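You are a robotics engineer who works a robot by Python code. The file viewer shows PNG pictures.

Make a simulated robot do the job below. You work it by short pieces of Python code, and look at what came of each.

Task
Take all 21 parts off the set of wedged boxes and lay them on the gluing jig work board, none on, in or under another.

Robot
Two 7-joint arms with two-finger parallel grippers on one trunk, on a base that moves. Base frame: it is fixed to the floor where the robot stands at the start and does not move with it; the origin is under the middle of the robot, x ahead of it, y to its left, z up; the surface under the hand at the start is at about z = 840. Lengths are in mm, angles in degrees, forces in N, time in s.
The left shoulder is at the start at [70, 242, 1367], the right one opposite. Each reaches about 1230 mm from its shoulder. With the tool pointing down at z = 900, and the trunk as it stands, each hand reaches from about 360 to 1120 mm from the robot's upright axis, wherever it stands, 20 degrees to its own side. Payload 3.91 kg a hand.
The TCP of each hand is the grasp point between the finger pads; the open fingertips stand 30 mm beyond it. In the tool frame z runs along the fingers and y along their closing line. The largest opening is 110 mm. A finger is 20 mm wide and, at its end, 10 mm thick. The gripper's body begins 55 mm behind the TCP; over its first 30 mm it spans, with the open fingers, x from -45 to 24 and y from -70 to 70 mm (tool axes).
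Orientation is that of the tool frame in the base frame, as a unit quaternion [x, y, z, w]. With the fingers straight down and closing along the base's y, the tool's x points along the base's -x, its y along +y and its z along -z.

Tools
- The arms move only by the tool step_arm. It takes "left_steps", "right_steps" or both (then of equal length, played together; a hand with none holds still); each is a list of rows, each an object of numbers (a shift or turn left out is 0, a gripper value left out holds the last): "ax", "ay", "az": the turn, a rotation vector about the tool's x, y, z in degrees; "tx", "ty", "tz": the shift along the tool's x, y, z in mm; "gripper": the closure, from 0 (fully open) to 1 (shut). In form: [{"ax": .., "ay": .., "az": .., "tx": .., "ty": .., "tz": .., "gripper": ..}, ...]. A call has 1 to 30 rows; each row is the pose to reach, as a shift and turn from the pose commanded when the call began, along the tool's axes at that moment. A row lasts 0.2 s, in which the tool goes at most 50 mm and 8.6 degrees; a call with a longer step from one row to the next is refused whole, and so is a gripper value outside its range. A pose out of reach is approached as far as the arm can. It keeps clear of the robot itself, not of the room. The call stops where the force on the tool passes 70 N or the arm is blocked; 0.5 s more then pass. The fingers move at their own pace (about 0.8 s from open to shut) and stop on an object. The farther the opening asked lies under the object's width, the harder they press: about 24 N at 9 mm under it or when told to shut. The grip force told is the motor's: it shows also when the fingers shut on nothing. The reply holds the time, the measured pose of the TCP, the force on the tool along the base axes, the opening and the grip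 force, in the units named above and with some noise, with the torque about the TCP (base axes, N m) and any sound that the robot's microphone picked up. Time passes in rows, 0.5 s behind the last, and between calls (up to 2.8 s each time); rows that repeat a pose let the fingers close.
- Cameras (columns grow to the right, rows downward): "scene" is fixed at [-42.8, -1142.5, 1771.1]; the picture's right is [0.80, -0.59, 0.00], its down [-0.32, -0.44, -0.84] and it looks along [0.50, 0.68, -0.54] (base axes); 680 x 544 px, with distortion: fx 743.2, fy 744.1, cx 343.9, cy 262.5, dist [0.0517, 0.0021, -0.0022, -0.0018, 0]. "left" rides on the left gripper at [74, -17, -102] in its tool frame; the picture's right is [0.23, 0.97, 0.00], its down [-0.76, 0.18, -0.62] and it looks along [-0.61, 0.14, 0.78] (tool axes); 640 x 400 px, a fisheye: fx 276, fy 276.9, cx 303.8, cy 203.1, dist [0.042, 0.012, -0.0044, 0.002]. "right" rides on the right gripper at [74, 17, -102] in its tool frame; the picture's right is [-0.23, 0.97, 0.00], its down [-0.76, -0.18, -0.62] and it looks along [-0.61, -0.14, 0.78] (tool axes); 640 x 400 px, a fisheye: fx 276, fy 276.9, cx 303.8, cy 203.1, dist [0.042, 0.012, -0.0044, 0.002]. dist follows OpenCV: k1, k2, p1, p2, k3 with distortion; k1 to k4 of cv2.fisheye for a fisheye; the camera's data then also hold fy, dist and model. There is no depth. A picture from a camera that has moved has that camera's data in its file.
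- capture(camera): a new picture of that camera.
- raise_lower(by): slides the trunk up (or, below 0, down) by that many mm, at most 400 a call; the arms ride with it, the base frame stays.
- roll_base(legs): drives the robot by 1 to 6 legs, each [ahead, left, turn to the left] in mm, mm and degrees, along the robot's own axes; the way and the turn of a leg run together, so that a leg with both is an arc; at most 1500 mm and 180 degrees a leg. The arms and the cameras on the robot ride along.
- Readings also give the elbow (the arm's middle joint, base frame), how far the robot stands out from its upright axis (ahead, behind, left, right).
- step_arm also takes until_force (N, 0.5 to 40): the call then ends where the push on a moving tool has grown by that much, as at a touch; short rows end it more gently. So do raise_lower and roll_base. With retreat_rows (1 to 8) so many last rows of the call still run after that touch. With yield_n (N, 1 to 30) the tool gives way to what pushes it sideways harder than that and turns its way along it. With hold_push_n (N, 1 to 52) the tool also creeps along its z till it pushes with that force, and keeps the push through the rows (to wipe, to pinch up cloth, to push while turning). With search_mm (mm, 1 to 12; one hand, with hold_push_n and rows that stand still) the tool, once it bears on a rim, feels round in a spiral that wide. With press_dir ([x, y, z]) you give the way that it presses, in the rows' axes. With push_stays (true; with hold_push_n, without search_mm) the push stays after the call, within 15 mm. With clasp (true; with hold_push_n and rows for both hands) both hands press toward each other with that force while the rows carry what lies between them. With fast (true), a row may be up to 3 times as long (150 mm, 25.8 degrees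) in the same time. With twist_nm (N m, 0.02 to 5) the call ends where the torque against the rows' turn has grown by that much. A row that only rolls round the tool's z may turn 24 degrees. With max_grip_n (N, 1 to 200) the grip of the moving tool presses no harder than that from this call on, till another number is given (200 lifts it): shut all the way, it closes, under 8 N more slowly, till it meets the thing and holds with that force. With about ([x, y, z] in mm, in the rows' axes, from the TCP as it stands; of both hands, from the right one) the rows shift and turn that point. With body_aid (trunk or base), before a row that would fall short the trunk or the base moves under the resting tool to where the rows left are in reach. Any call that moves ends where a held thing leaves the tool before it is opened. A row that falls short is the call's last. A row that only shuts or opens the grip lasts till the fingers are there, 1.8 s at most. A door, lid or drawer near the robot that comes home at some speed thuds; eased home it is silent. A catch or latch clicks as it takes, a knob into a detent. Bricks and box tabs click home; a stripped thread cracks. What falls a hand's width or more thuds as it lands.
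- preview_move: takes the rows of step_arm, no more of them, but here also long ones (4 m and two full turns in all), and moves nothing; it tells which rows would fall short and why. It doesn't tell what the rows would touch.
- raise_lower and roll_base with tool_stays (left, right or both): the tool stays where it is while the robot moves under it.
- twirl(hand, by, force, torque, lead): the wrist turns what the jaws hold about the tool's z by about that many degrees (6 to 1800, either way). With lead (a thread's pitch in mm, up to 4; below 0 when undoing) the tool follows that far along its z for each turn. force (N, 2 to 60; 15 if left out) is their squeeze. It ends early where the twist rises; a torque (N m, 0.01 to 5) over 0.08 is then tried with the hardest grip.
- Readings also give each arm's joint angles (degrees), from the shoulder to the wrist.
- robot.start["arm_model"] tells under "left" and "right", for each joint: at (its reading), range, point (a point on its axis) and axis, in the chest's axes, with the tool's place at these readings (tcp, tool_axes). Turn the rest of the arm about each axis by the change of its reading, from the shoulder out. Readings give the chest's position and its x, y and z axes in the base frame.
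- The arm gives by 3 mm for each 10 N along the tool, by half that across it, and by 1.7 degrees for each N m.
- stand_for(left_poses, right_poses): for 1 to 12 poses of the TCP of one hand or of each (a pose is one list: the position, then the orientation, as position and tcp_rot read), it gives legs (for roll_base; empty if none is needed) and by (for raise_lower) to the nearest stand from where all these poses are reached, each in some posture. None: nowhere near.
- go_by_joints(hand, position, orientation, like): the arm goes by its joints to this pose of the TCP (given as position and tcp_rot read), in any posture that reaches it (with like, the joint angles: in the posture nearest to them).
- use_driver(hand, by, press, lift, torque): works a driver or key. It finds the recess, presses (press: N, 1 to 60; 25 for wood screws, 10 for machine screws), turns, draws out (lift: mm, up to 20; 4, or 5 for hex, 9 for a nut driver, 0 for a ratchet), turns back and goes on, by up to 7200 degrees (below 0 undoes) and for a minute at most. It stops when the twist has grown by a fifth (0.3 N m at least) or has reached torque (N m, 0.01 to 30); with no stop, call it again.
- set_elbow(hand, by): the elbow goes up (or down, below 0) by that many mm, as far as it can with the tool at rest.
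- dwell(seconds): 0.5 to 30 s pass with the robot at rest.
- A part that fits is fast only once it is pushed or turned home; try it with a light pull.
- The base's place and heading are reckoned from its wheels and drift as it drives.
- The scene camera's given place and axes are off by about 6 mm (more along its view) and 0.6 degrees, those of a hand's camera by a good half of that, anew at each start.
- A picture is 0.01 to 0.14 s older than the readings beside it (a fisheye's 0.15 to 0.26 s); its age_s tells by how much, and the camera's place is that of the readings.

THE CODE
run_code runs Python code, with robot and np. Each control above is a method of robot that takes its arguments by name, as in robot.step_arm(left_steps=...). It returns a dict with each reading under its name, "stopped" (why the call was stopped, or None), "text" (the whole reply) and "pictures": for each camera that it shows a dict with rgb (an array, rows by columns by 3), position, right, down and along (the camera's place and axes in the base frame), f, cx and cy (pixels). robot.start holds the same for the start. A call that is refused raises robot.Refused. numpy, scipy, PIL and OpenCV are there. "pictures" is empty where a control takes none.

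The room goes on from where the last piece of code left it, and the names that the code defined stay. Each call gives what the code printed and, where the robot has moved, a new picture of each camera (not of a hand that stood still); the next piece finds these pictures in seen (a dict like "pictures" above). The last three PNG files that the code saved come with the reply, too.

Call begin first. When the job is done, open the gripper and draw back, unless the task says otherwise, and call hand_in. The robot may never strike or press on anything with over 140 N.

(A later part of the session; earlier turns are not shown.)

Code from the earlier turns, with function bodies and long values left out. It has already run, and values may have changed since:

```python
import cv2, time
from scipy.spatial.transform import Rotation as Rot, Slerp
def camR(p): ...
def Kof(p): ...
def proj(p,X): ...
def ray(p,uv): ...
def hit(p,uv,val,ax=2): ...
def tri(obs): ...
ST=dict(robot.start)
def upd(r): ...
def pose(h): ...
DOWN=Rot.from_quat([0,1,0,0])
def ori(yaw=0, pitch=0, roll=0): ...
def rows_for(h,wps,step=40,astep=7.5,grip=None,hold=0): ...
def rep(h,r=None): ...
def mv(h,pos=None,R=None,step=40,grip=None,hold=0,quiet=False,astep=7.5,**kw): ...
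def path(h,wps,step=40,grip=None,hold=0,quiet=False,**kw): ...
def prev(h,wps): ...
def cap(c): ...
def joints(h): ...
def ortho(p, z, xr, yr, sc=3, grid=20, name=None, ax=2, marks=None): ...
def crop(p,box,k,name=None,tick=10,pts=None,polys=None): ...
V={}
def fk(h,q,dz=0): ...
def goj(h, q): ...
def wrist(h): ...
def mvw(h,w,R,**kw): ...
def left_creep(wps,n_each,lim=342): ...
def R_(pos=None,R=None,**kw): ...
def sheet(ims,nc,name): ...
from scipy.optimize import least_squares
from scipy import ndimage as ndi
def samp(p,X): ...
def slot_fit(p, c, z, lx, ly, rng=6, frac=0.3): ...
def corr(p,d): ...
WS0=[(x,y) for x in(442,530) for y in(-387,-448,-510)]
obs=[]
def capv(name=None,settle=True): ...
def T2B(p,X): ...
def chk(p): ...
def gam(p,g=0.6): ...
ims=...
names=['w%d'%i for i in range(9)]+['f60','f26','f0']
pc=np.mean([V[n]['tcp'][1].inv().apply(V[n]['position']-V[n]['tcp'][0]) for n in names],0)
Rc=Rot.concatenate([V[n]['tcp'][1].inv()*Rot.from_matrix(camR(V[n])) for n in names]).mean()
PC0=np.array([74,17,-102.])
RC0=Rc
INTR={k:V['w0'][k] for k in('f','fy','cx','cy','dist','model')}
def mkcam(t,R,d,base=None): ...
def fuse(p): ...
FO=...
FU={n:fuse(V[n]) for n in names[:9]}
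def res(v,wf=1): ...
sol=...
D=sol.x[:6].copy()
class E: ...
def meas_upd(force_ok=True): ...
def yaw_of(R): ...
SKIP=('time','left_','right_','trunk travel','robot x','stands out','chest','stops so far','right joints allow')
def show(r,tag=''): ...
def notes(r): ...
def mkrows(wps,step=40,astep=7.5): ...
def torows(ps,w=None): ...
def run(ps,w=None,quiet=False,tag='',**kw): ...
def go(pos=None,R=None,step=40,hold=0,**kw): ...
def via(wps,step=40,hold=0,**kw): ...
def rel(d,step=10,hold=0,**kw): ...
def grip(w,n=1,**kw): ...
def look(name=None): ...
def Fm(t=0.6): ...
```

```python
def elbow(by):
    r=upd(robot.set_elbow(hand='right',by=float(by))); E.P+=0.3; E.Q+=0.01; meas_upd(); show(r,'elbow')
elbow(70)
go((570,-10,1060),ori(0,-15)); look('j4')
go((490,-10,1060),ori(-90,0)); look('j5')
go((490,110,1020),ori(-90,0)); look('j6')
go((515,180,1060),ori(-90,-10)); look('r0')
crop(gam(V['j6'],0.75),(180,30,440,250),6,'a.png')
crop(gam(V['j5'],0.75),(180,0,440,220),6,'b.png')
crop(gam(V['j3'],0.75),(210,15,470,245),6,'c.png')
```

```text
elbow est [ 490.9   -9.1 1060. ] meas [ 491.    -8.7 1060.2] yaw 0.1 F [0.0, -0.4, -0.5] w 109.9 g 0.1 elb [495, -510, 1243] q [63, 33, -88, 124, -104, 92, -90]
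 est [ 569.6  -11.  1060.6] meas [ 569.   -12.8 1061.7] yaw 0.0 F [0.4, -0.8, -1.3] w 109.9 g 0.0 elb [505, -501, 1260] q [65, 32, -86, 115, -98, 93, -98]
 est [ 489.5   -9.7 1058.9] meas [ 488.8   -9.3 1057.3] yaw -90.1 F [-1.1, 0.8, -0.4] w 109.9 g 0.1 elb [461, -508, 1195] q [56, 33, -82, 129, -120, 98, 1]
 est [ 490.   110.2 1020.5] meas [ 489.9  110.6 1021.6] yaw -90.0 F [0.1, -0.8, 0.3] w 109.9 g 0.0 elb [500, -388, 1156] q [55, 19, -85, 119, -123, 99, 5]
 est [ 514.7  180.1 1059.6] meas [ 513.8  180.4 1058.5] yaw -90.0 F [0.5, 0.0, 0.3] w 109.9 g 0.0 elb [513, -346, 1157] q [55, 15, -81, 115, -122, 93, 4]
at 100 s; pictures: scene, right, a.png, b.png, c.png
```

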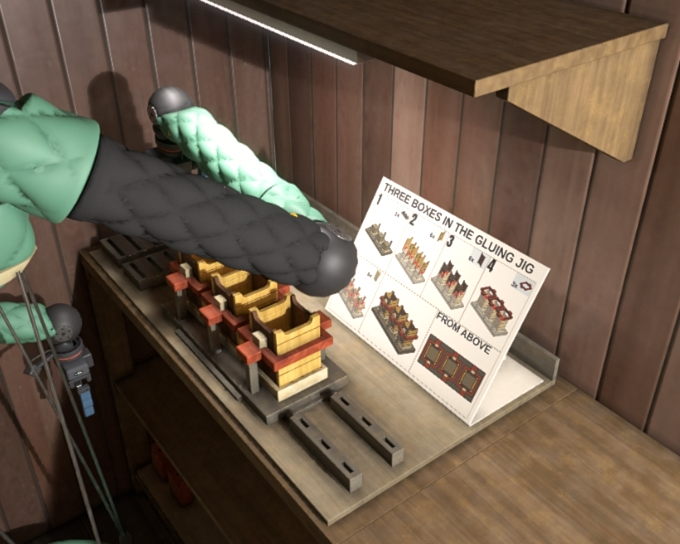

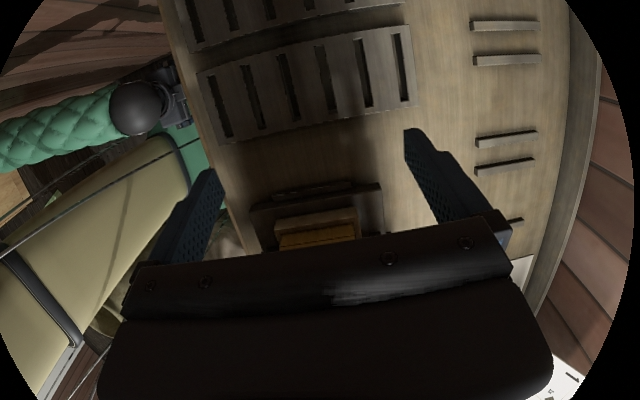

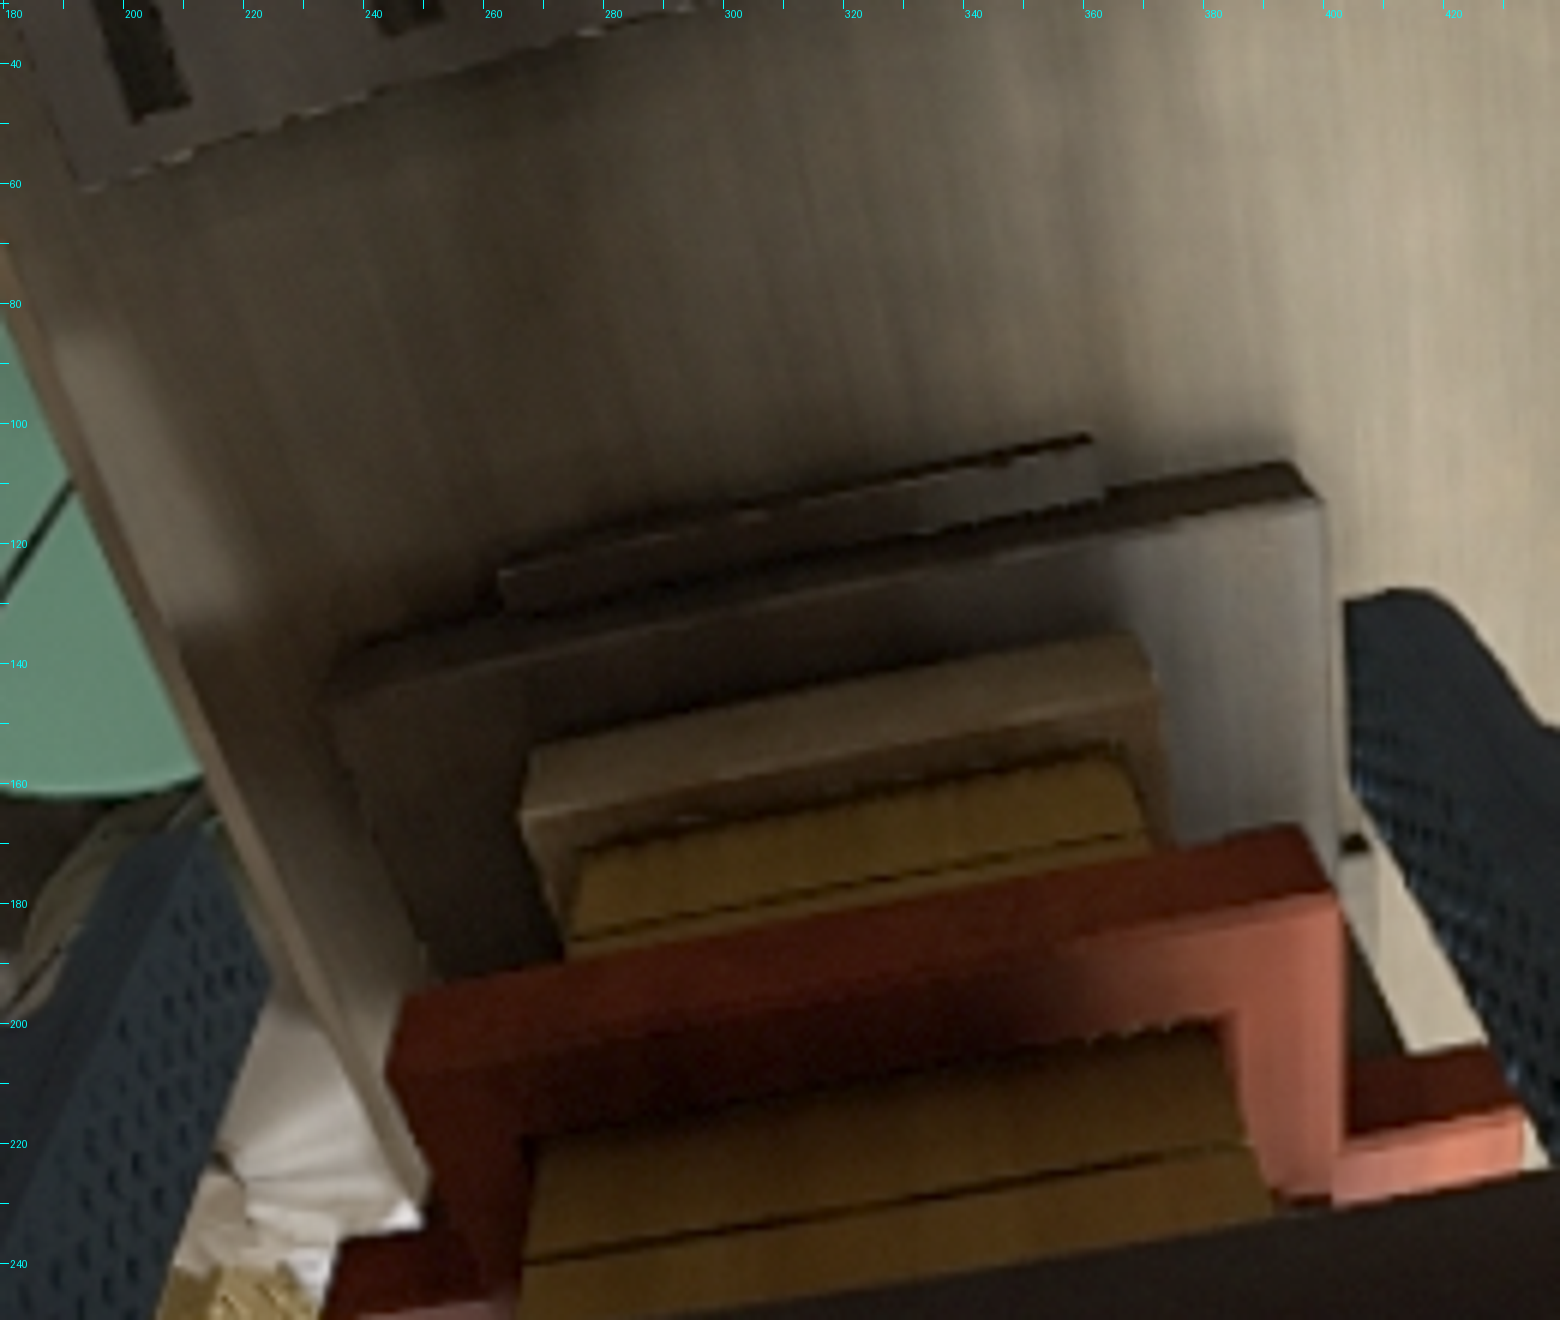

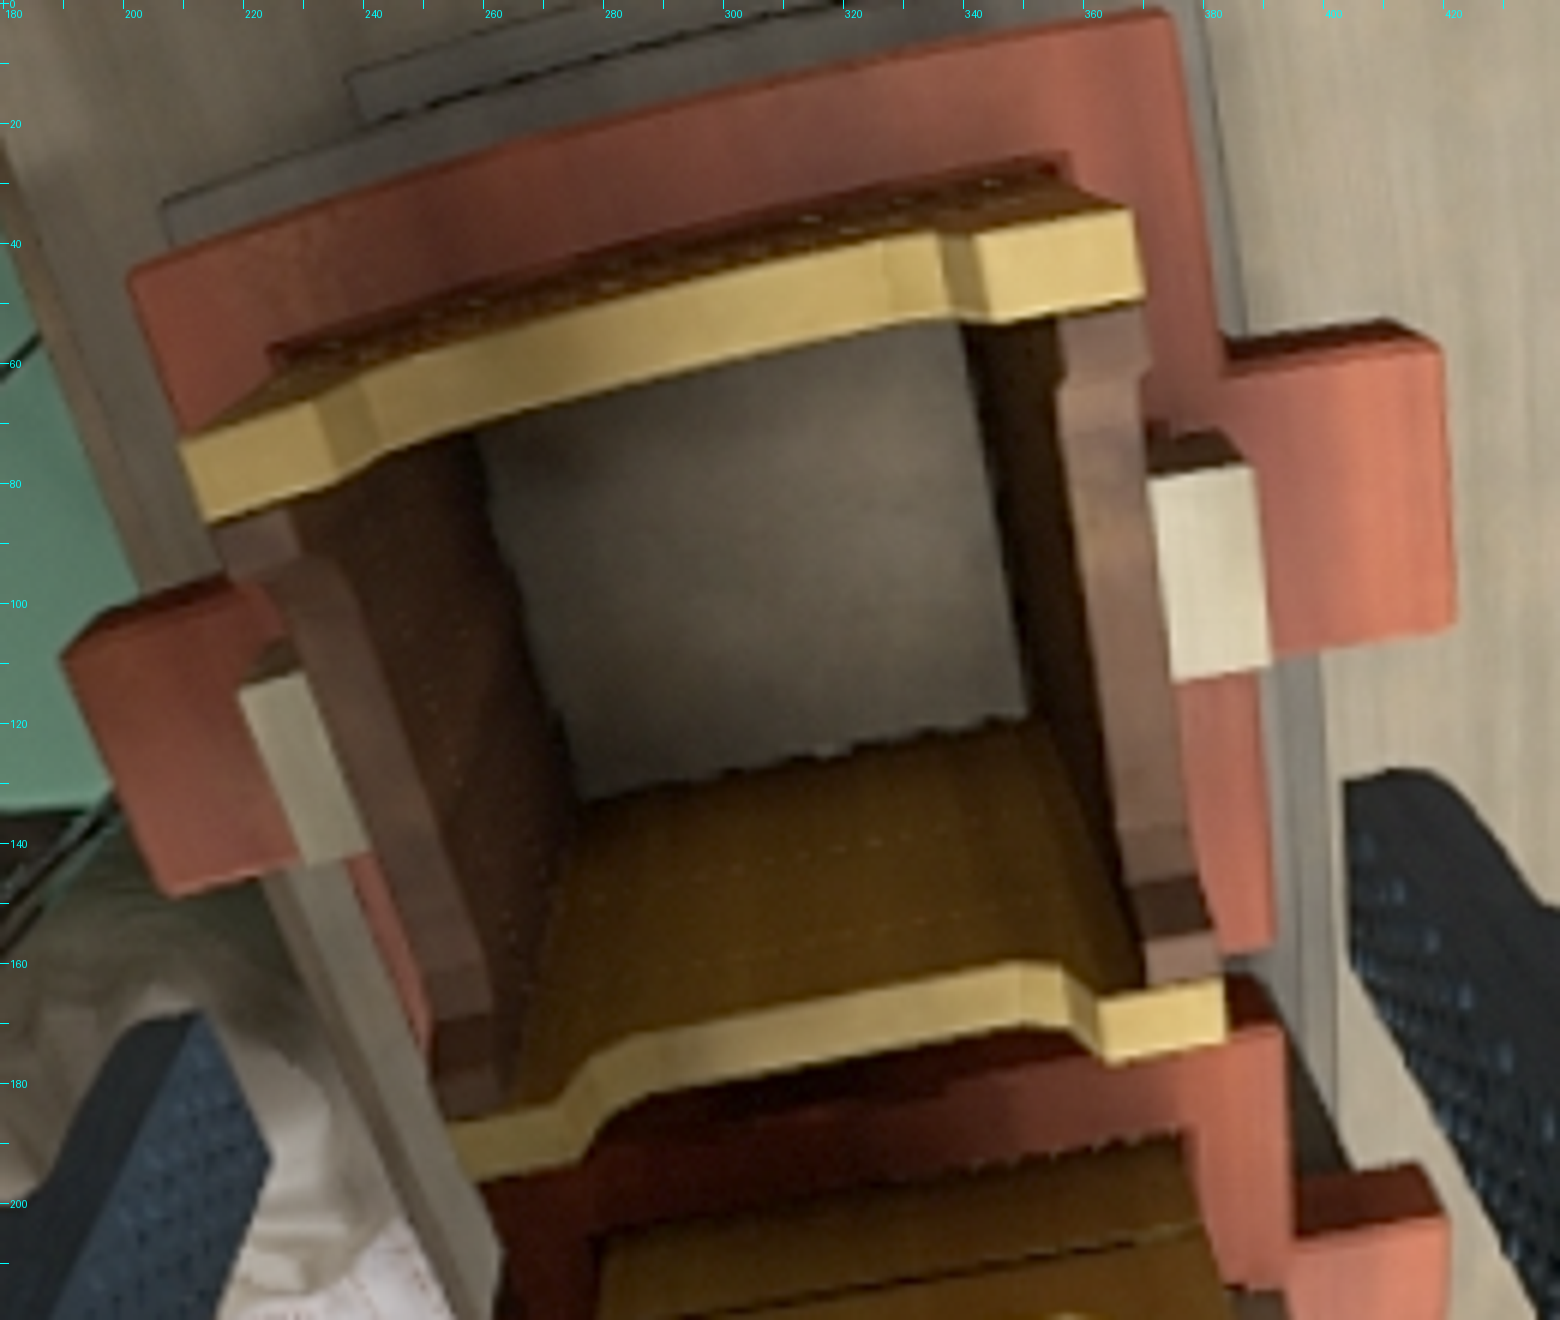

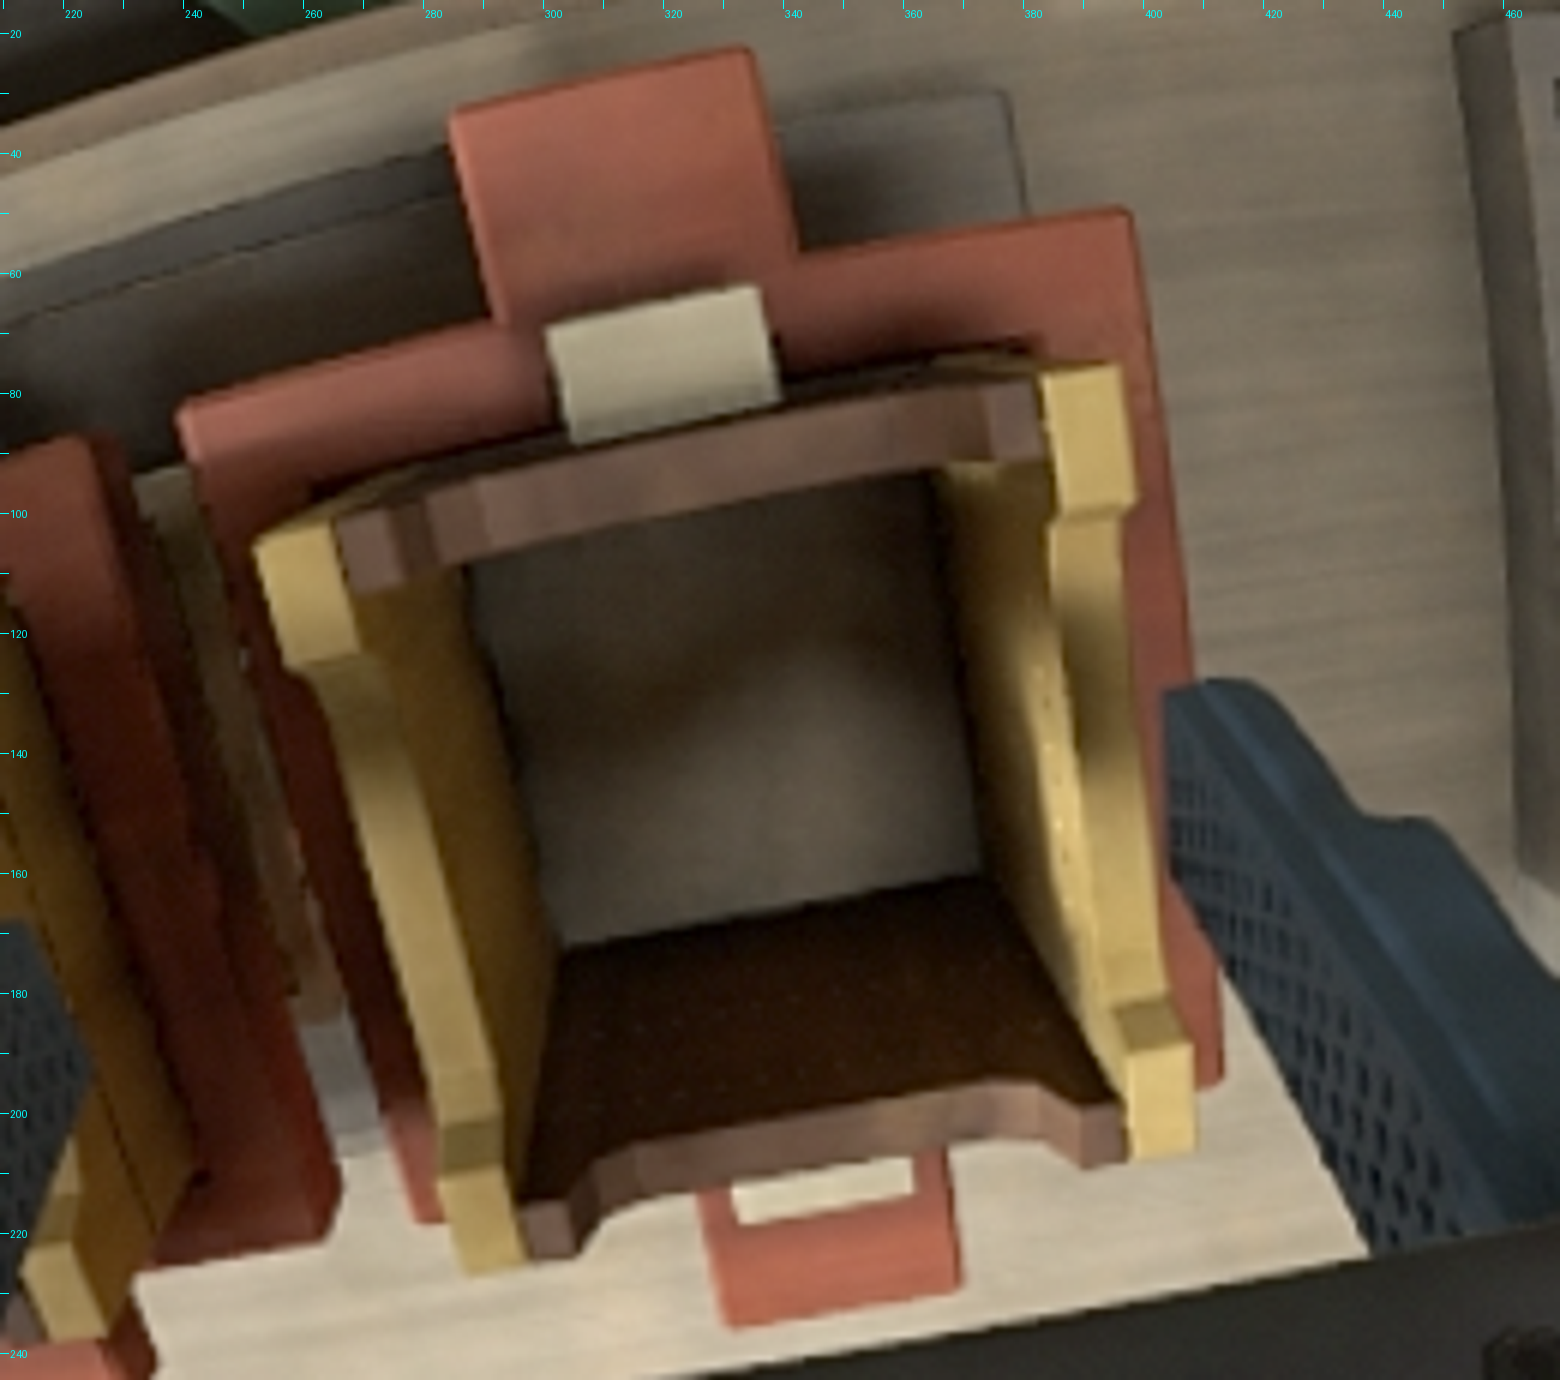

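```python
def cp(o,k,xy): return np.array([o[0]+xy[0]/k-.5,o[1]+xy[1]/k-.5])
pts=dict(Y_mp=((1118,366),(179,441)),Y_pp=((1196,1155),(1129,209)),Y_pm=((464,1277),(1226,1040)),Y_mm=((252,543),(465,1183)),
 Yin_pp=((1130,1160),(1146,297)),Yin_pm=((527,1270),(1222,980)),
 Wm_p=((757,284),(237,690)),Wm_m=((545,328),(303,867)),Wp_p=((914,1192),(1252,464)),Wp_m=((738,1224),(1272,663)),
 F_mp=((1128,208),(128,273)),F_pp=((1224,1082),(1168,8)),F_pm=((417,1222),(1277,948)),Em_p=((748,46),(60,657)),Em_m=((448,112),(172,897)),Ep_p=((962,1288),(1440,345)),Ep_m=((728,1330),(1457,625)),
 core=((560,950),(1030,715)),Dk=((528,1260),(1217,975)),Dkin=((524,1203),(1147,985)),notch=((437,1072),(1005,1025)),Dnotch=((985,1080),(1066,445)))
for n,(a,b) in pts.items(): print(n,*tri([(V['j3'],cp((210,15),6,a)),(V['j5'],cp((180,0),6,b))]))
go((515,260,1060),ori(0,-15)); look('r1')
go((515,300,1060),ori(88,0)); look('r2')
go((560,290,1020),ori(88,-10)); look('r3')
ims=[ortho(gam(V[n]),865,(380,660),(160,420),2.6,20) for n in('r0','r1','r2','r3')]
sheet(ims,2,'a.png')
```

```text
Y_mp [ 446.75   51.08 1012.1 ] [0.4, 0.5]
Y_pp [ 534.36   51.41 1014.35] [0.2, 0.3]
Y_pm [ 535.23  -36.46 1012.85] [0.1, 0.1]
Y_mm [ 447.14  -37.03 1013.17] [0.1, 0.1]
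Yin_pp [ 534.73   43.54 1012.76] [0.3, 0.5]
Yin_pm [ 535.3   -28.58 1013.14] [0.2, 0.2]
Wm_p [432.83  18.75 986.56] [0.5, 0.5]
Wm_m [432.7   -5.08 986.81] [0.0, 0.0]
Wp_p [548.93  19.52 987.06] [0.2, 0.3]
Wp_m [549.57  -4.48 986.2 ] [0.1, 0.1]
F_mp [430.3   67.14 967.13] [0.7, 0.8]
F_pp [550.48  68.11 968.86] [0.3, 0.5]
F_pm [551.55 -52.99 968.33] [0.8, 0.9]
Em_p [403.6   24.65 967.66] [0.7, 0.6]
Em_m [403.85 -12.47 966.46] [1.0, 0.9]
Ep_p [577.83  26.05 968.75] [0.4, 0.5]
Ep_m [578.83 -10.29 967.95] [0.2, 0.2]
core [524.95 -26.73 935.83] [0.3, 0.3]
Dk [ 534.92  -28.55 1011.79] [0.1, 0.1]
Dkin [ 526.73  -27.17 1013.14] [0.5, 0.5]
notch [ 511.48  -34.54 1005.3 ] [0.1, 0.1]
Dnotch [ 526.93   28.69 1001.83] [0.6, 0.8]
 est [ 514.5  259.3 1060. ] meas [ 513.7  258.3 1060. ] yaw 0.0 F [-0.7, -0.6, 0.0] w 109.9 g 0.0 elb [562, -246, 1231] q [65, 4, -88, 100, -100, 92, -85]
 est [ 515.   300.4 1059.7] meas [ 514.9  301.  1059.3] yaw 88.0 F [1.1, 0.3, -0.3] w 109.9 g 0.1 elb [587, -194, 1306] q [74, -1, -98, 100, -107, 85, -165]
 est [ 559.5  289.5 1020.1] meas [ 558.2  288.2 1020.2] yaw 88.1 F [-0.5, 0.2, 0.8] w 109.9 g 0.1 elb [586, -172, 1310] q [75, -4, -102, 92, -104, 90, -170]
at 109 s; pictures: scene, right, a.png
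```

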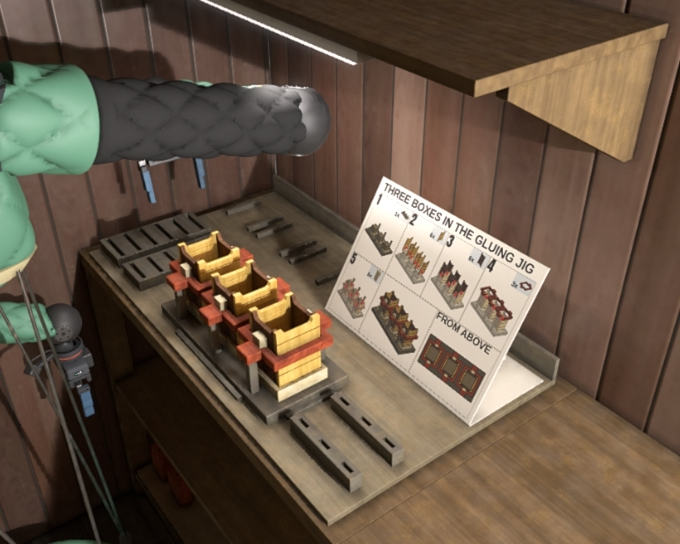

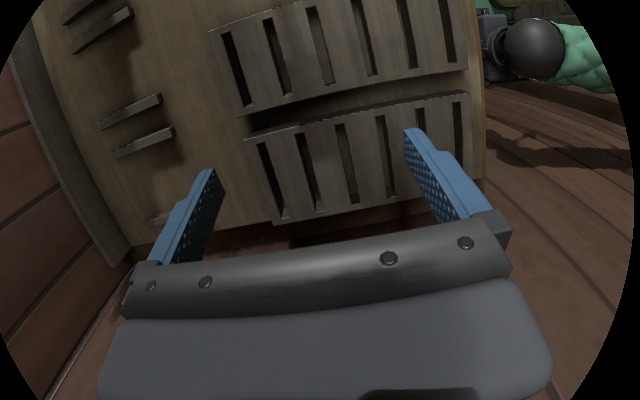

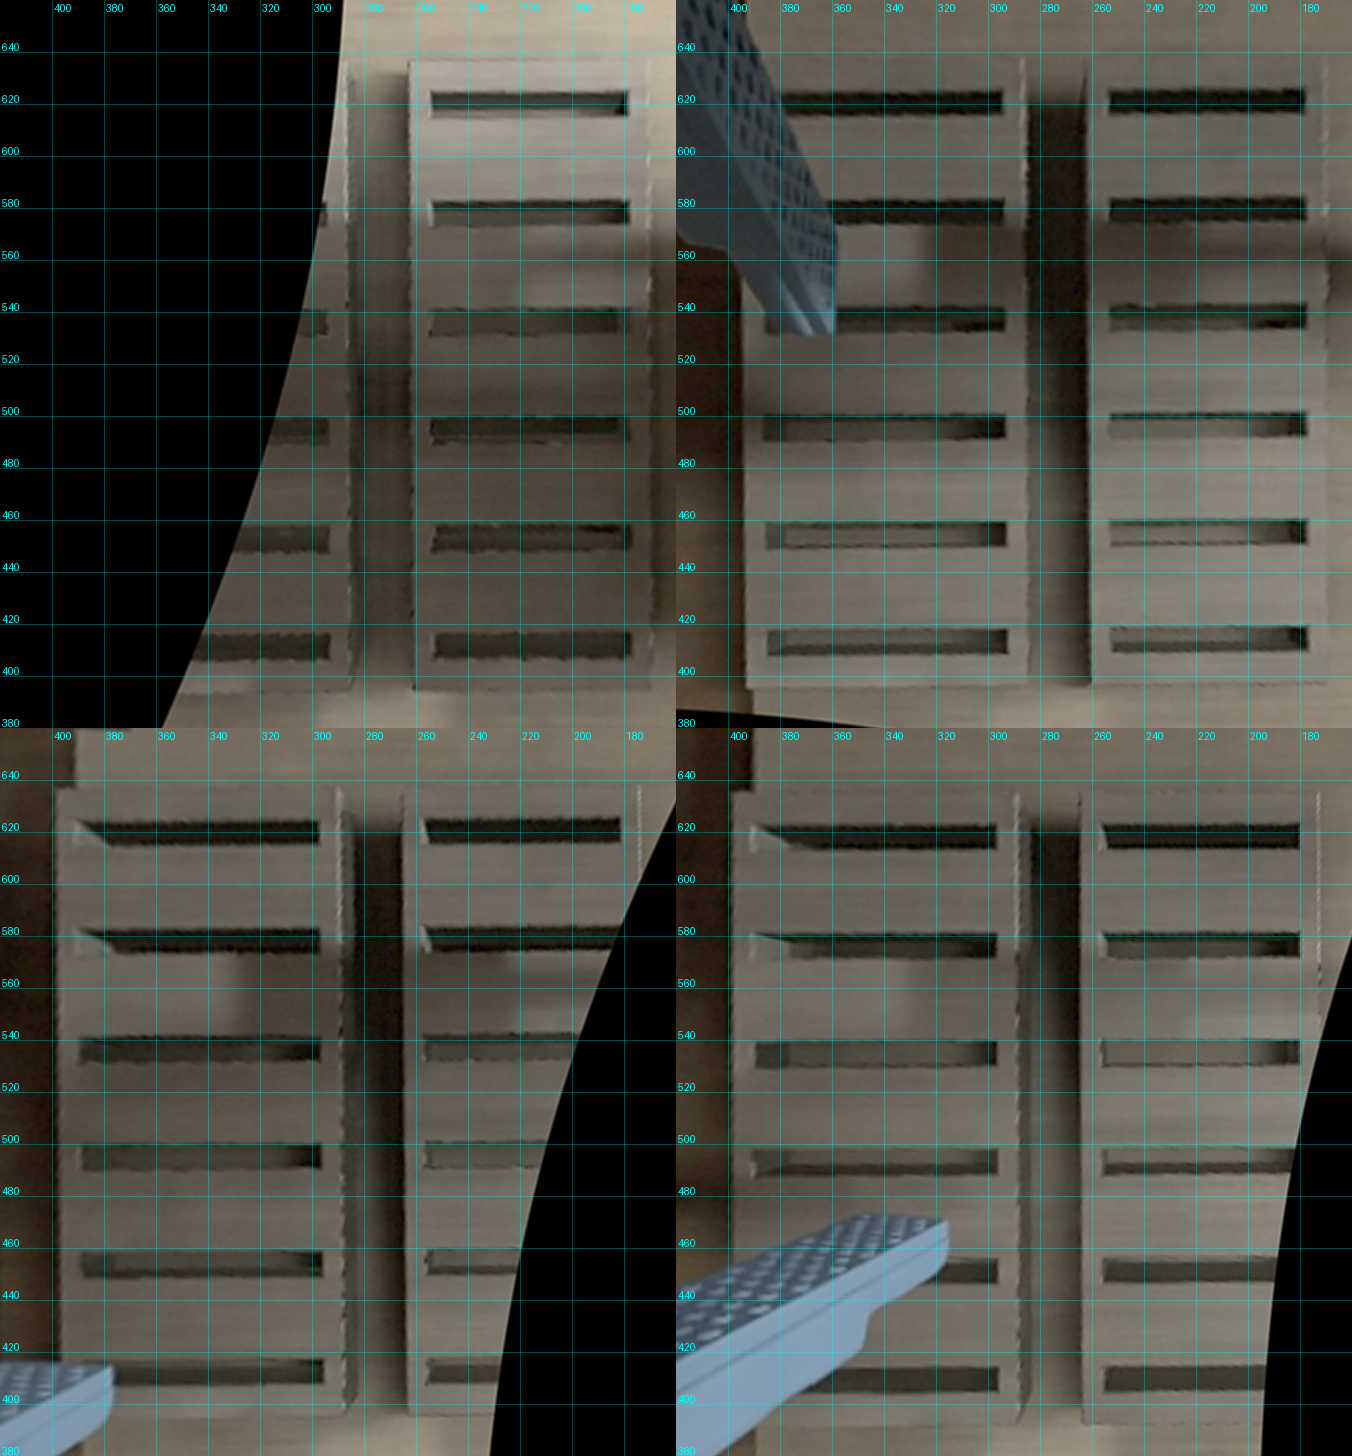

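```python
go((500,260,1000),ori(88,-5)); look('r4')
go((560,230,980),ori(0,-20)); look('r5')
go((520,220,990),ori(-90,0)); look('r6')
go((690,230,1010),ori(0,-5)); look('r7')
go((700,70,1060),ori(0,-5)); look('r8')
ims=[ortho(gam(V[n]),850,(640,900),(-130,420),2.6,20) for n in('r7','r8')]
sheet(ims,1,'a.png')
```

```text
est [ 499.8  259.8 1000.1] meas [ 499.2  258.9 1000.7] yaw 88.0 F [-0.5, -0.3, 0.0] w 109.9 g 0.1 elb [581, -208, 1284] q [72, 0, -103, 101, -109, 86, -164]
 est [560.2 230.2 979.4] meas [560.4 230.6 978.5] yaw -0.0 F [-0.8, -0.2, -1.0] w 109.9 g 0.0 elb [549, -268, 1203] q [62, 6, -91, 91, -98, 89, -95]
 est [520.  219.6 990.5] meas [519.9 219.  991.2] yaw -90.1 F [0.0, -0.1, 1.4] w 109.9 g 0.1 elb [520, -282, 1158] q [56, 8, -88, 105, -123, 95, 4]
 est [ 689.3  230.7 1010.7] meas [ 688.7  231.3 1011.3] yaw 0.1 F [1.4, -1.2, 0.4] w 109.9 g 0.1 elb [578, -252, 1269] q [70, 5, -93, 83, -105, 85, -100]
 est [ 699.1   68.8 1059.7] meas [ 698.    67.1 1059.3] yaw 0.0 F [0.6, 0.5, 0.3] w 109.9 g 0.0 elb [561, -409, 1305] q [73, 22, -91, 98, -102, 86, -103]
at 123 s; pictures: scene, right, a.png
```

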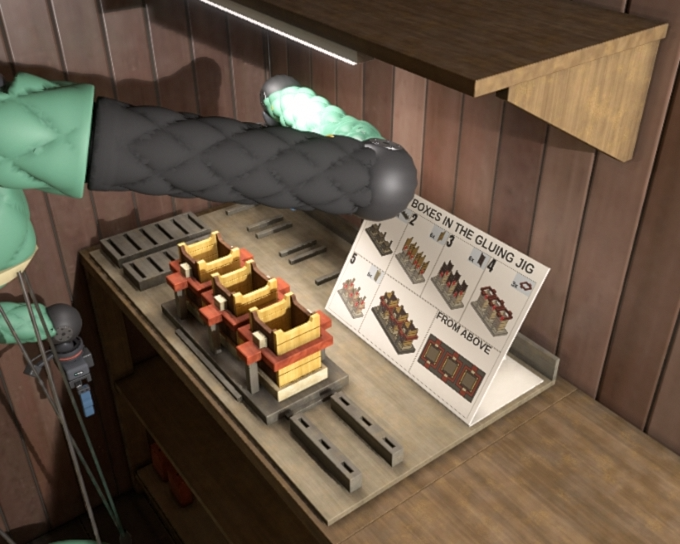

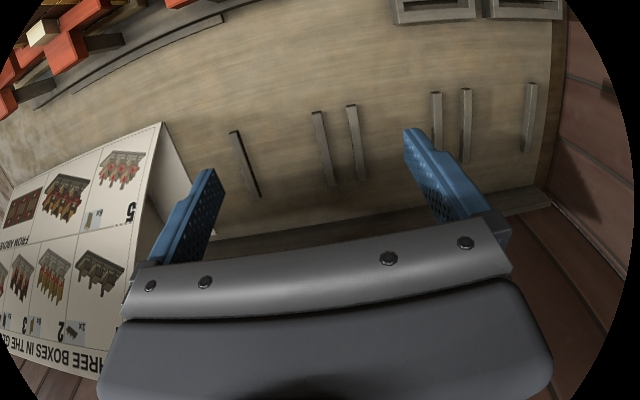

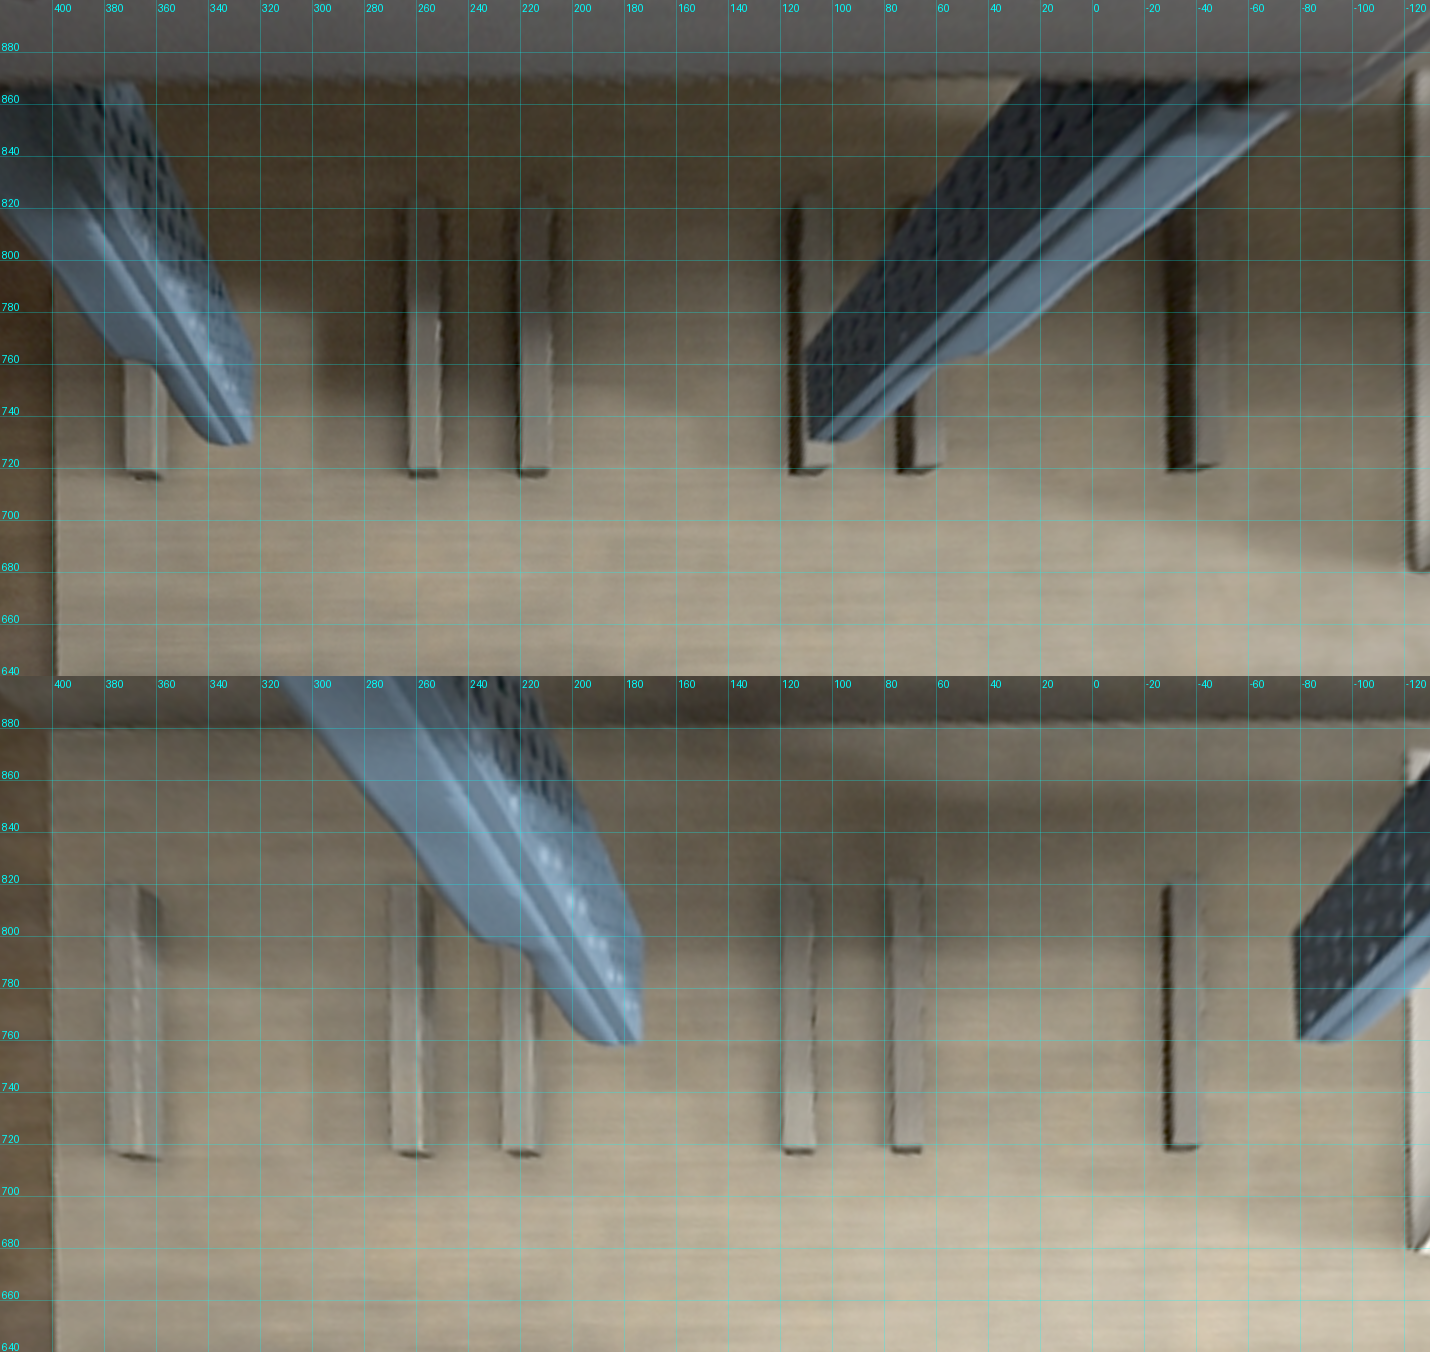

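```python
def rgbf(p):
    if p.get('lg') is None: p['lg']=np.log(p['rgb'].astype(np.float32)+6)
    return p['lg']
CAMT=mkcam(np.zeros(3),Rot.identity(),D)
def handmask(w):
    m=np.zeros((400,640),np.uint8)
    cv2.fillPoly(m,[np.array([(80,400),(112,305),(135,258),(300,232),(495,205),(525,260),(570,400)])],1)
    for sg in(1,-1):
        P=[(x,sg*(w/2+y),z) for x in(-11,11) for y,z in((-1,31),(11,31),(-1,-45),(17,-45),(17,8))]
        cv2.fillConvexPoly(m,cv2.convexHull(proj(CAMT,P).astype(np.int32)),1)
    u,v=np.meshgrid(np.arange(640),np.arange(400)); m[np.hypot(u-303.8,v-203.1)>305]=1
    m[:4]=1
    return ndi.binary_dilation(m,iterations=3)
def medge(p,cam,A,B,inner,pol,rng,lin=True):
    # returns pixel on the edge. inner: a 3d point on the inner side; pol: +1 inner brighter, -1 inner darker, 0 any
    A=np.array(A,float);B=np.array(B,float)
    uv=proj(cam,A+(B-A)*np.linspace(0,1,12)[:,None])
    if not(np.all(uv>0) and np.all(uv[:,0]<639) and np.all(uv[:,1]<399)): return None
    if p.get('mask') is None: p['mask']=handmask(p['w'])
    if p['mask'][uv[:,1].astype(int),uv[:,0].astype(int)].any(): return None
    tg=uv[-1]-uv[0]; L=np.linalg.norm(tg)
    if L<2: return None
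    n=np.array([-tg[1],tg[0]])/L; mid=proj(cam,(A+B)/2)
    if n@(proj(cam,inner)-mid)<0: n=-n
    t=np.arange(-rng-3,rng+3.01,0.2); G=uv[:,None]+t[None,:,None]*n
    I=p['rgb'].astype(np.float32) if p.get('fl') is None else p['fl']; p['fl']=I
    prof=np.stack([ndi.map_coordinates(I[...,c],[G[...,1],G[...,0]],order=1,mode='nearest').mean(0) for c in range(3)],1)
    d=ndi.gaussian_filter1d(prof,2.0,axis=0,order=1)*5
    g=np.linalg.norm(d,axis=1)/1.73 if pol==0 else d.mean(1)*pol
    m=np.abs(t)<=rng; k=np.where(m)[0][g[m].argmax()]
    if g[k]<3 or abs(t[k])>rng-0.15: return None
    w=np.clip(g-0.5*g[k],0,None)*(np.abs(t-t[k])<1.5); o=(w*t).sum()/w.sum()
    return mid+o*n
def rect_edges(cx,cy,z,lx,ly,pol,which='xXyY',f=0.35,yaw=0):
    c=np.array([cx,cy,z]); out=[]; ex=np.array([np.cos(yaw),np.sin(yaw),0]); ey=np.array([-np.sin(yaw),np.cos(yaw),0])
    for ch,n,t,a,b in(('x',-ex,ey,lx,ly),('X',ex,ey,lx,ly),('y',-ey,ex,ly,lx),('Y',ey,ex,ly,lx)):
        if ch in which:
            m=c+n*a/2
            if b>50: out+=[(m-t*b*f*1.2,m-t*b*0.05,m-n*3-t*b*.2,pol),(m+t*b*0.05,m+t*b*f*1.2,m-n*3+t*b*.2,pol)]
            else: out.append((m-t*b*f,m+t*b*f,m-n*3,pol))
    return out
M=dict(wx=485.1,wy=-447.8,wz=880,wl=25.6,wt=6.5,rx=515.5,rp=41,ryD=217,ryY=343,rz=872,rt=9.3,rlD=74,rlY=90,yawB=0,
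       bx=491,by=-128,bp=135,yawJ=0,zt=1013,zw=986.6,zf=968,wo=58.2)
def model(M,grp):
    Ed=[]; a=np.radians(M['yawB']); Rz=np.array([[np.cos(a),-np.sin(a)],[np.sin(a),np.cos(a)]])
    if 'w' in grp:
        for i in(-1,1):
            for j in(-1,0,1):
                c=np.array([M['wx'],M['wy']])+Rz@[42.5*i,60*j]; Ed+=rect_edges(*c,M['wz'],M['wt'],M['wl'],-1,yaw=a)
    if 'r' in grp:
        for i in range(6):
            for y,l in((M['ryD'],M['rlD']),(M['ryY'],M['rlY'])):
                c=np.array([M['rx'],280])+Rz@[(i-2.5)*M['rp'],y-280]; Ed+=rect_edges(*c,M['rz'],M['rt'],l,-1,'xXy',yaw=a)
    if 'j' in grp:
        a=np.radians(M['yawJ']); Rz=np.array([[np.cos(a),-np.sin(a)],[np.sin(a),np.cos(a)]])
        for b in(-1,0,1):
            o=lambda dx,dy: np.array([M['bx'],M['by']])+Rz@[dx,dy+b*M['bp']]
            for sx in(-1,1):
                for sy in(-1,1): Ed+=rect_edges(*o(sx*37.5,sy*40),M['zt'],13,8,1,'yY'+('X' if sx>0 else 'x'),yaw=a,f=0.3)
                Ed+=rect_edges(*o(sx*(M['wo']-4),0),M['zw'],8,24,1,'yY'+('X' if sx>0 else 'x'),yaw=a)
    return Ed
def eres(cam,uv,A,B):
    n=np.cross(A-cam['position'],B-cam['position']); n/=np.linalg.norm(n,axis=-1,keepdims=True)
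    return (ray(cam,uv)*n).sum(-1)*276
VG={**{'w%d'%i:'w' for i in range(9)},**{'j%d'%i:'j' for i in range(6)},**{'r%d'%i:'r' for i in range(7)}}
VG['j3']='jr';VG['j0']='jw';VG['j1']='jw';VG['j4']='jr'
BP={n:(FU[n] if n in FU else V[n]['tcp']) for n in VG}; BP['w8']=fuse(V['w8'])
for i in range(8): V['w%d'%i]['w']=110
keys=list(M); VN=list(VG)
def unpack(v):
    d=v[:6]; Mm=dict(zip(keys,v[9:9+len(keys)])); Ev=v[9+len(keys):].reshape(-1,6)
    return d,Mm,{n:mkcam(BP[n][0]+Ev[i,:3],Rot.from_rotvec(np.radians(Ev[i,3:]))*BP[n][1],d) for i,n in enumerate(VN)},Ev
v=np.r_[D,9.72,30.2,0.69,[M[k] for k in keys],np.zeros(6*len(VN))]
def res(v):
    d,Mm,C,Ev=unpack(v); r=[]; MD={g:model(Mm,g) for g in set(VG.values())}
    AB={g:(np.array([e[0] for e in MD[g]]),np.array([e[1] for e in MD[g]])) for g in MD}
    for n in VN:
        idx,uv=OB[n]
        if len(idx): 
            e=eres(C[n],uv,AB[VG[n]][0][idx],AB[VG[n]][1][idx])/0.35
            r.append(np.sign(e)*np.sqrt(2*np.log1p(e*e/2)))
    c=mkcam(np.zeros(3),Rot.identity(),d); hw,zt,dw=v[6:9]
    f=np.ravel([(proj(c,[sx*hw,y+np.sign(y)*dw,zt])-(u,w))/0.5 for sx,y,u,w in FO])
    return np.r_[np.concatenate(r),f,d[:3]/4,d[3:]/0.5,(hw-10)/1,(zt-30)/0.7,dw/.5,(Ev/[.5,.5,.5,.12,.12,.12]).ravel()]
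t0=time.time()
for rng in(3.5,2,1.5):
    d,Mm,C,Ev=unpack(v); OB={}
    for n in VN:
        o=[(i,medge(V[n],C[n],*e,rng)) for i,e in enumerate(model(Mm,VG[n]))]; o=[x for x in o if x[1] is not None]
        OB[n]=(np.array([x[0] for x in o],int),np.array([x[1] for x in o]))
    sol=least_squares(res,v,max_nfev=8,x_scale='jac'); v=sol.x
    print(rng,sum(len(OB[n][0]) for n in VN),sol.cost,time.time()-t0)
d,Mm,C,Ev=unpack(v); print(v[:9]); print({k:round(float(x),2) for k,x in Mm.items()})
for n,e in zip(VN,Ev): print(n,len(OB[n][0]),e)
```

```text
3.5 800 329.81563728439767 29.20068860054016
Traceback (most recent call last):
  File "code29", line 92, in <module>
    sol=least_squares(res,v,max_nfev=8,x_scale='jac'); v=sol.x
  File "code29", line 81, in res
    e=eres(C[n],uv,AB[VG[n]][0][idx],AB[VG[n]][1][idx])/0.35
                   ~~~~~~~~~~~~^^^^^
IndexError: index 102 is out of bounds for axis 0 with size 102
at 123 s; pictures: none, as the robot has not moved
```

```python
def model(M,grp):
    Ed=[]; a=np.radians(M['yawB']); Rz=np.array([[np.cos(a),-np.sin(a)],[np.sin(a),np.cos(a)]])
    if 'w' in grp:
        for i in(-1,1):
            for j in(-1,0,1):
                c=np.array([M['wx'],M['wy']])+Rz@[42.5*i,60*j]; Ed+=rect_edges(*c,M['wz'],M['wt'],M['wl'],-1,yaw=a)
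    if 'r' in grp:
        for i in range(6):
            for y,l in((M['ryD'],M['rlD']),(M['ryY'],M['rlY'])):
                c=np.array([M['rx'],280])+Rz@[(i-2.5)*M['rp'],y-280]; Ed+=rect_edges(*c,M['rz'],M['rt'],l,-1,'xXy',yaw=a)+rect_edges(*c,M['rz'],M['rt'],l,0,'Y',yaw=a)
    if 'j' in grp:
        a=np.radians(M['yawJ']); Rz=np.array([[np.cos(a),-np.sin(a)],[np.sin(a),np.cos(a)]])
        for b in(-1,0,1):
            o=lambda dx,dy: np.array([M['bx'],M['by']])+Rz@[dx,dy+b*M['bp']]
            for sx in(-1,1):
                for sy in(-1,1): Ed+=rect_edges(*o(sx*37.5,sy*40),M['zt'],13,8,1,'yY'+('X' if sx>0 else 'x'),yaw=a,f=0.3)
                Ed+=rect_edges(*o(sx*(M['wo']-4),0),M['zw'],8,24,1,'yY'+('X' if sx>0 else 'x'),yaw=a)
    return Ed
res0=res; M0=np.array([M[k] for k in keys],float)
def res1(v): return np.r_[res0(v),(v[9:9+len(keys)]-M0)/3]
v=np.r_[D,9.72,30.2,0.69,M0,np.zeros(6*len(VN))]
t0=time.time()
for rng in(3.5,2,1.5):
    d,Mm,C,Ev=unpack(v); OB={}
    for n in VN:
        o=[(i,medge(V[n],C[n],*e,rng)) for i,e in enumerate(model(Mm,VG[n]))]; o=[x for x in o if x[1] is not None]
        OB[n]=(np.array([x[0] for x in o],int),np.array([x[1] for x in o]))
    sol=least_squares(res1,v,max_nfev=6,x_scale='jac'); v=sol.x
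    print(rng,sum(len(OB[n][0]) for n in VN),sol.cost,time.time()-t0)
d,Mm,C,Ev=unpack(v); print(v[:9]); print({k:round(float(x),2) for k,x in Mm.items()})
for n,e in zip(VN,Ev): print(n,len(OB[n][0]),e)
```

```text
3.5 859 316.47069449824045 34.18268871307373
2 898 191.94913574615532 62.56668782234192
1.5 900 184.9120107757265 90.98371601104736
[-1.42 -0.48 -6.09 -0.33 -0.2  -0.35  9.69 30.08  0.69]
{'wx': 485.16, 'wy': -447.8, 'wz': 879.95, 'wl': 25.62, 'wt': 6.55, 'rx': 514.89, 'rp': 39.9, 'ryD': 217.23, 'ryY': 337.26, 'rz': 876.54, 'rt': 9.75, 'rlD': 73.35, 'rlY': 89.75, 'yawB': 0.23, 'bx': 491.58, 'by': -127.44, 'bp': 134.89, 'yawJ': 0.22, 'zt': 1012.54, 'zw': 986.53, 'zf': 968.0, 'wo': 58.03}
w0 24 [ 0.18  0.16 -0.04  0.04 -0.04  0.04]
w1 24 [ 0.48  0.17  0.23  0.04 -0.08 -0.  ]
w2 23 [ 0.91 -0.   -0.24  0.01 -0.14 -0.02]
w3 24 [-0.18 -0.46  0.01 -0.06  0.04 -0.04]
w4 24 [-0.26 -0.63  0.27 -0.07  0.06  0.01]
w5 24 [ 0.08  0.52  0.09  0.09 -0.01 -0.03]
w6 24 [-0.22 -0.3   0.5  -0.05  0.06 -0.01]
w7 24 [-0.34  0.36 -0.37  0.07  0.04 -0.01]
w8 22 [-0.09 -0.5  -0.15 -0.03 -0.05 -0.05]
j0 46 [-0.09  0.59  0.35 -0.02 -0.07 -0.01]
j1 53 [-0.9  -0.09 -0.19  0.05  0.11 -0.03]
j2 40 [ 0.24 -0.09  0.03  0.02  0.01 -0.02]
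j3 101 [ 0.36  0.13 -0.78  0.06  0.04 -0.02]
j4 80 [ 0.51 -0.89  0.27 -0.17 -0.07 -0.01]
j5 17 [-0.06  0.45 -0.16  0.02  0.01 -0.03]
r0 41 [-0.59  0.34 -0.9   0.02  0.09 -0.01]
r1 63 [ 0.3   0.03  0.2   0.03  0.02 -0.03]
r2 50 [-0.35 -0.43  0.12 -0.07  0.09 -0.04]
r3 54 [-0.28 -0.56 -0.03 -0.08 -0.    0.14]
r4 58 [ 0.55  0.35  0.26  0.03 -0.1   0.04]
r5 49 [0.02 0.63 0.35 0.03 0.06 0.04]
r6 35 [-0.28  0.35  0.07  0.06  0.03 -0.06]
at 123 s; pictures: none, as the robot has not moved
```

```python
D=v[:6].copy(); M=dict(Mm); CAMT=mkcam(np.zeros(3),Rot.identity(),D)
YB=0.22; RB=Rot.from_euler('z',YB,degrees=True)
def box(b,dx=0,dy=0,z=0): return np.array([M['bx'],M['by'],0])+RB.apply([dx,dy+b*135,z])
def wslot(i,j,z=880): return np.array([M['wx'],M['wy'],0])+RB.apply([42.5*i,60*j,z])
def rslot(kind,i,z=876.5): return np.array([M['rx'],280,0])+RB.apply([(i-2.5)*40,(M['ryD'] if kind=='D' else M['ryY'])-280,z])
def rectp(c,lx,ly): return [np.array(c)+RB.apply([a*lx/2,b*ly/2,0]) for a,b in((-1,-1),(1,-1),(1,1),(-1,1))]
def fingers(p): h=p['w']/2; return [T2B(p,[(10,sg*h,30),(-10,sg*h,30),(-10,sg*(h+10),30),(10,sg*(h+10),30)]) for sg in(1,-1)]
via([((560,0,1085),ori(YB)),(box(-1,-56,0,1080),ori(YB))],w=44)
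go(box(-1,-56,0,1025),step=20)
p=look('g1')
crop(gam(p,0.75),(220,80,400,240),7,'a.png',polys=[rectp(box(-1,-51,0,986.5),14,24)]+fingers(p))
```

```text
est [ 435.4 -262.7 1080.5] meas [ 434.9 -262.8 1080.8] yaw 0.2 F [-0.2, -0.2, -0.4] w 43.7 g 0.0 elb [289, -732, 1367] q [70, 68, -97, 143, -116, 81, -103]
 est [ 436.6 -262.2 1024.3] meas [ 437.3 -261.4 1023.2] yaw 0.1 F [-0.6, 0.2, 0.5] w 43.7 g 0.0 elb [292, -726, 1344] q [65, 66, -99, 139, -122, 77, -103]
at 128 s; pictures: scene, right, a.png
```

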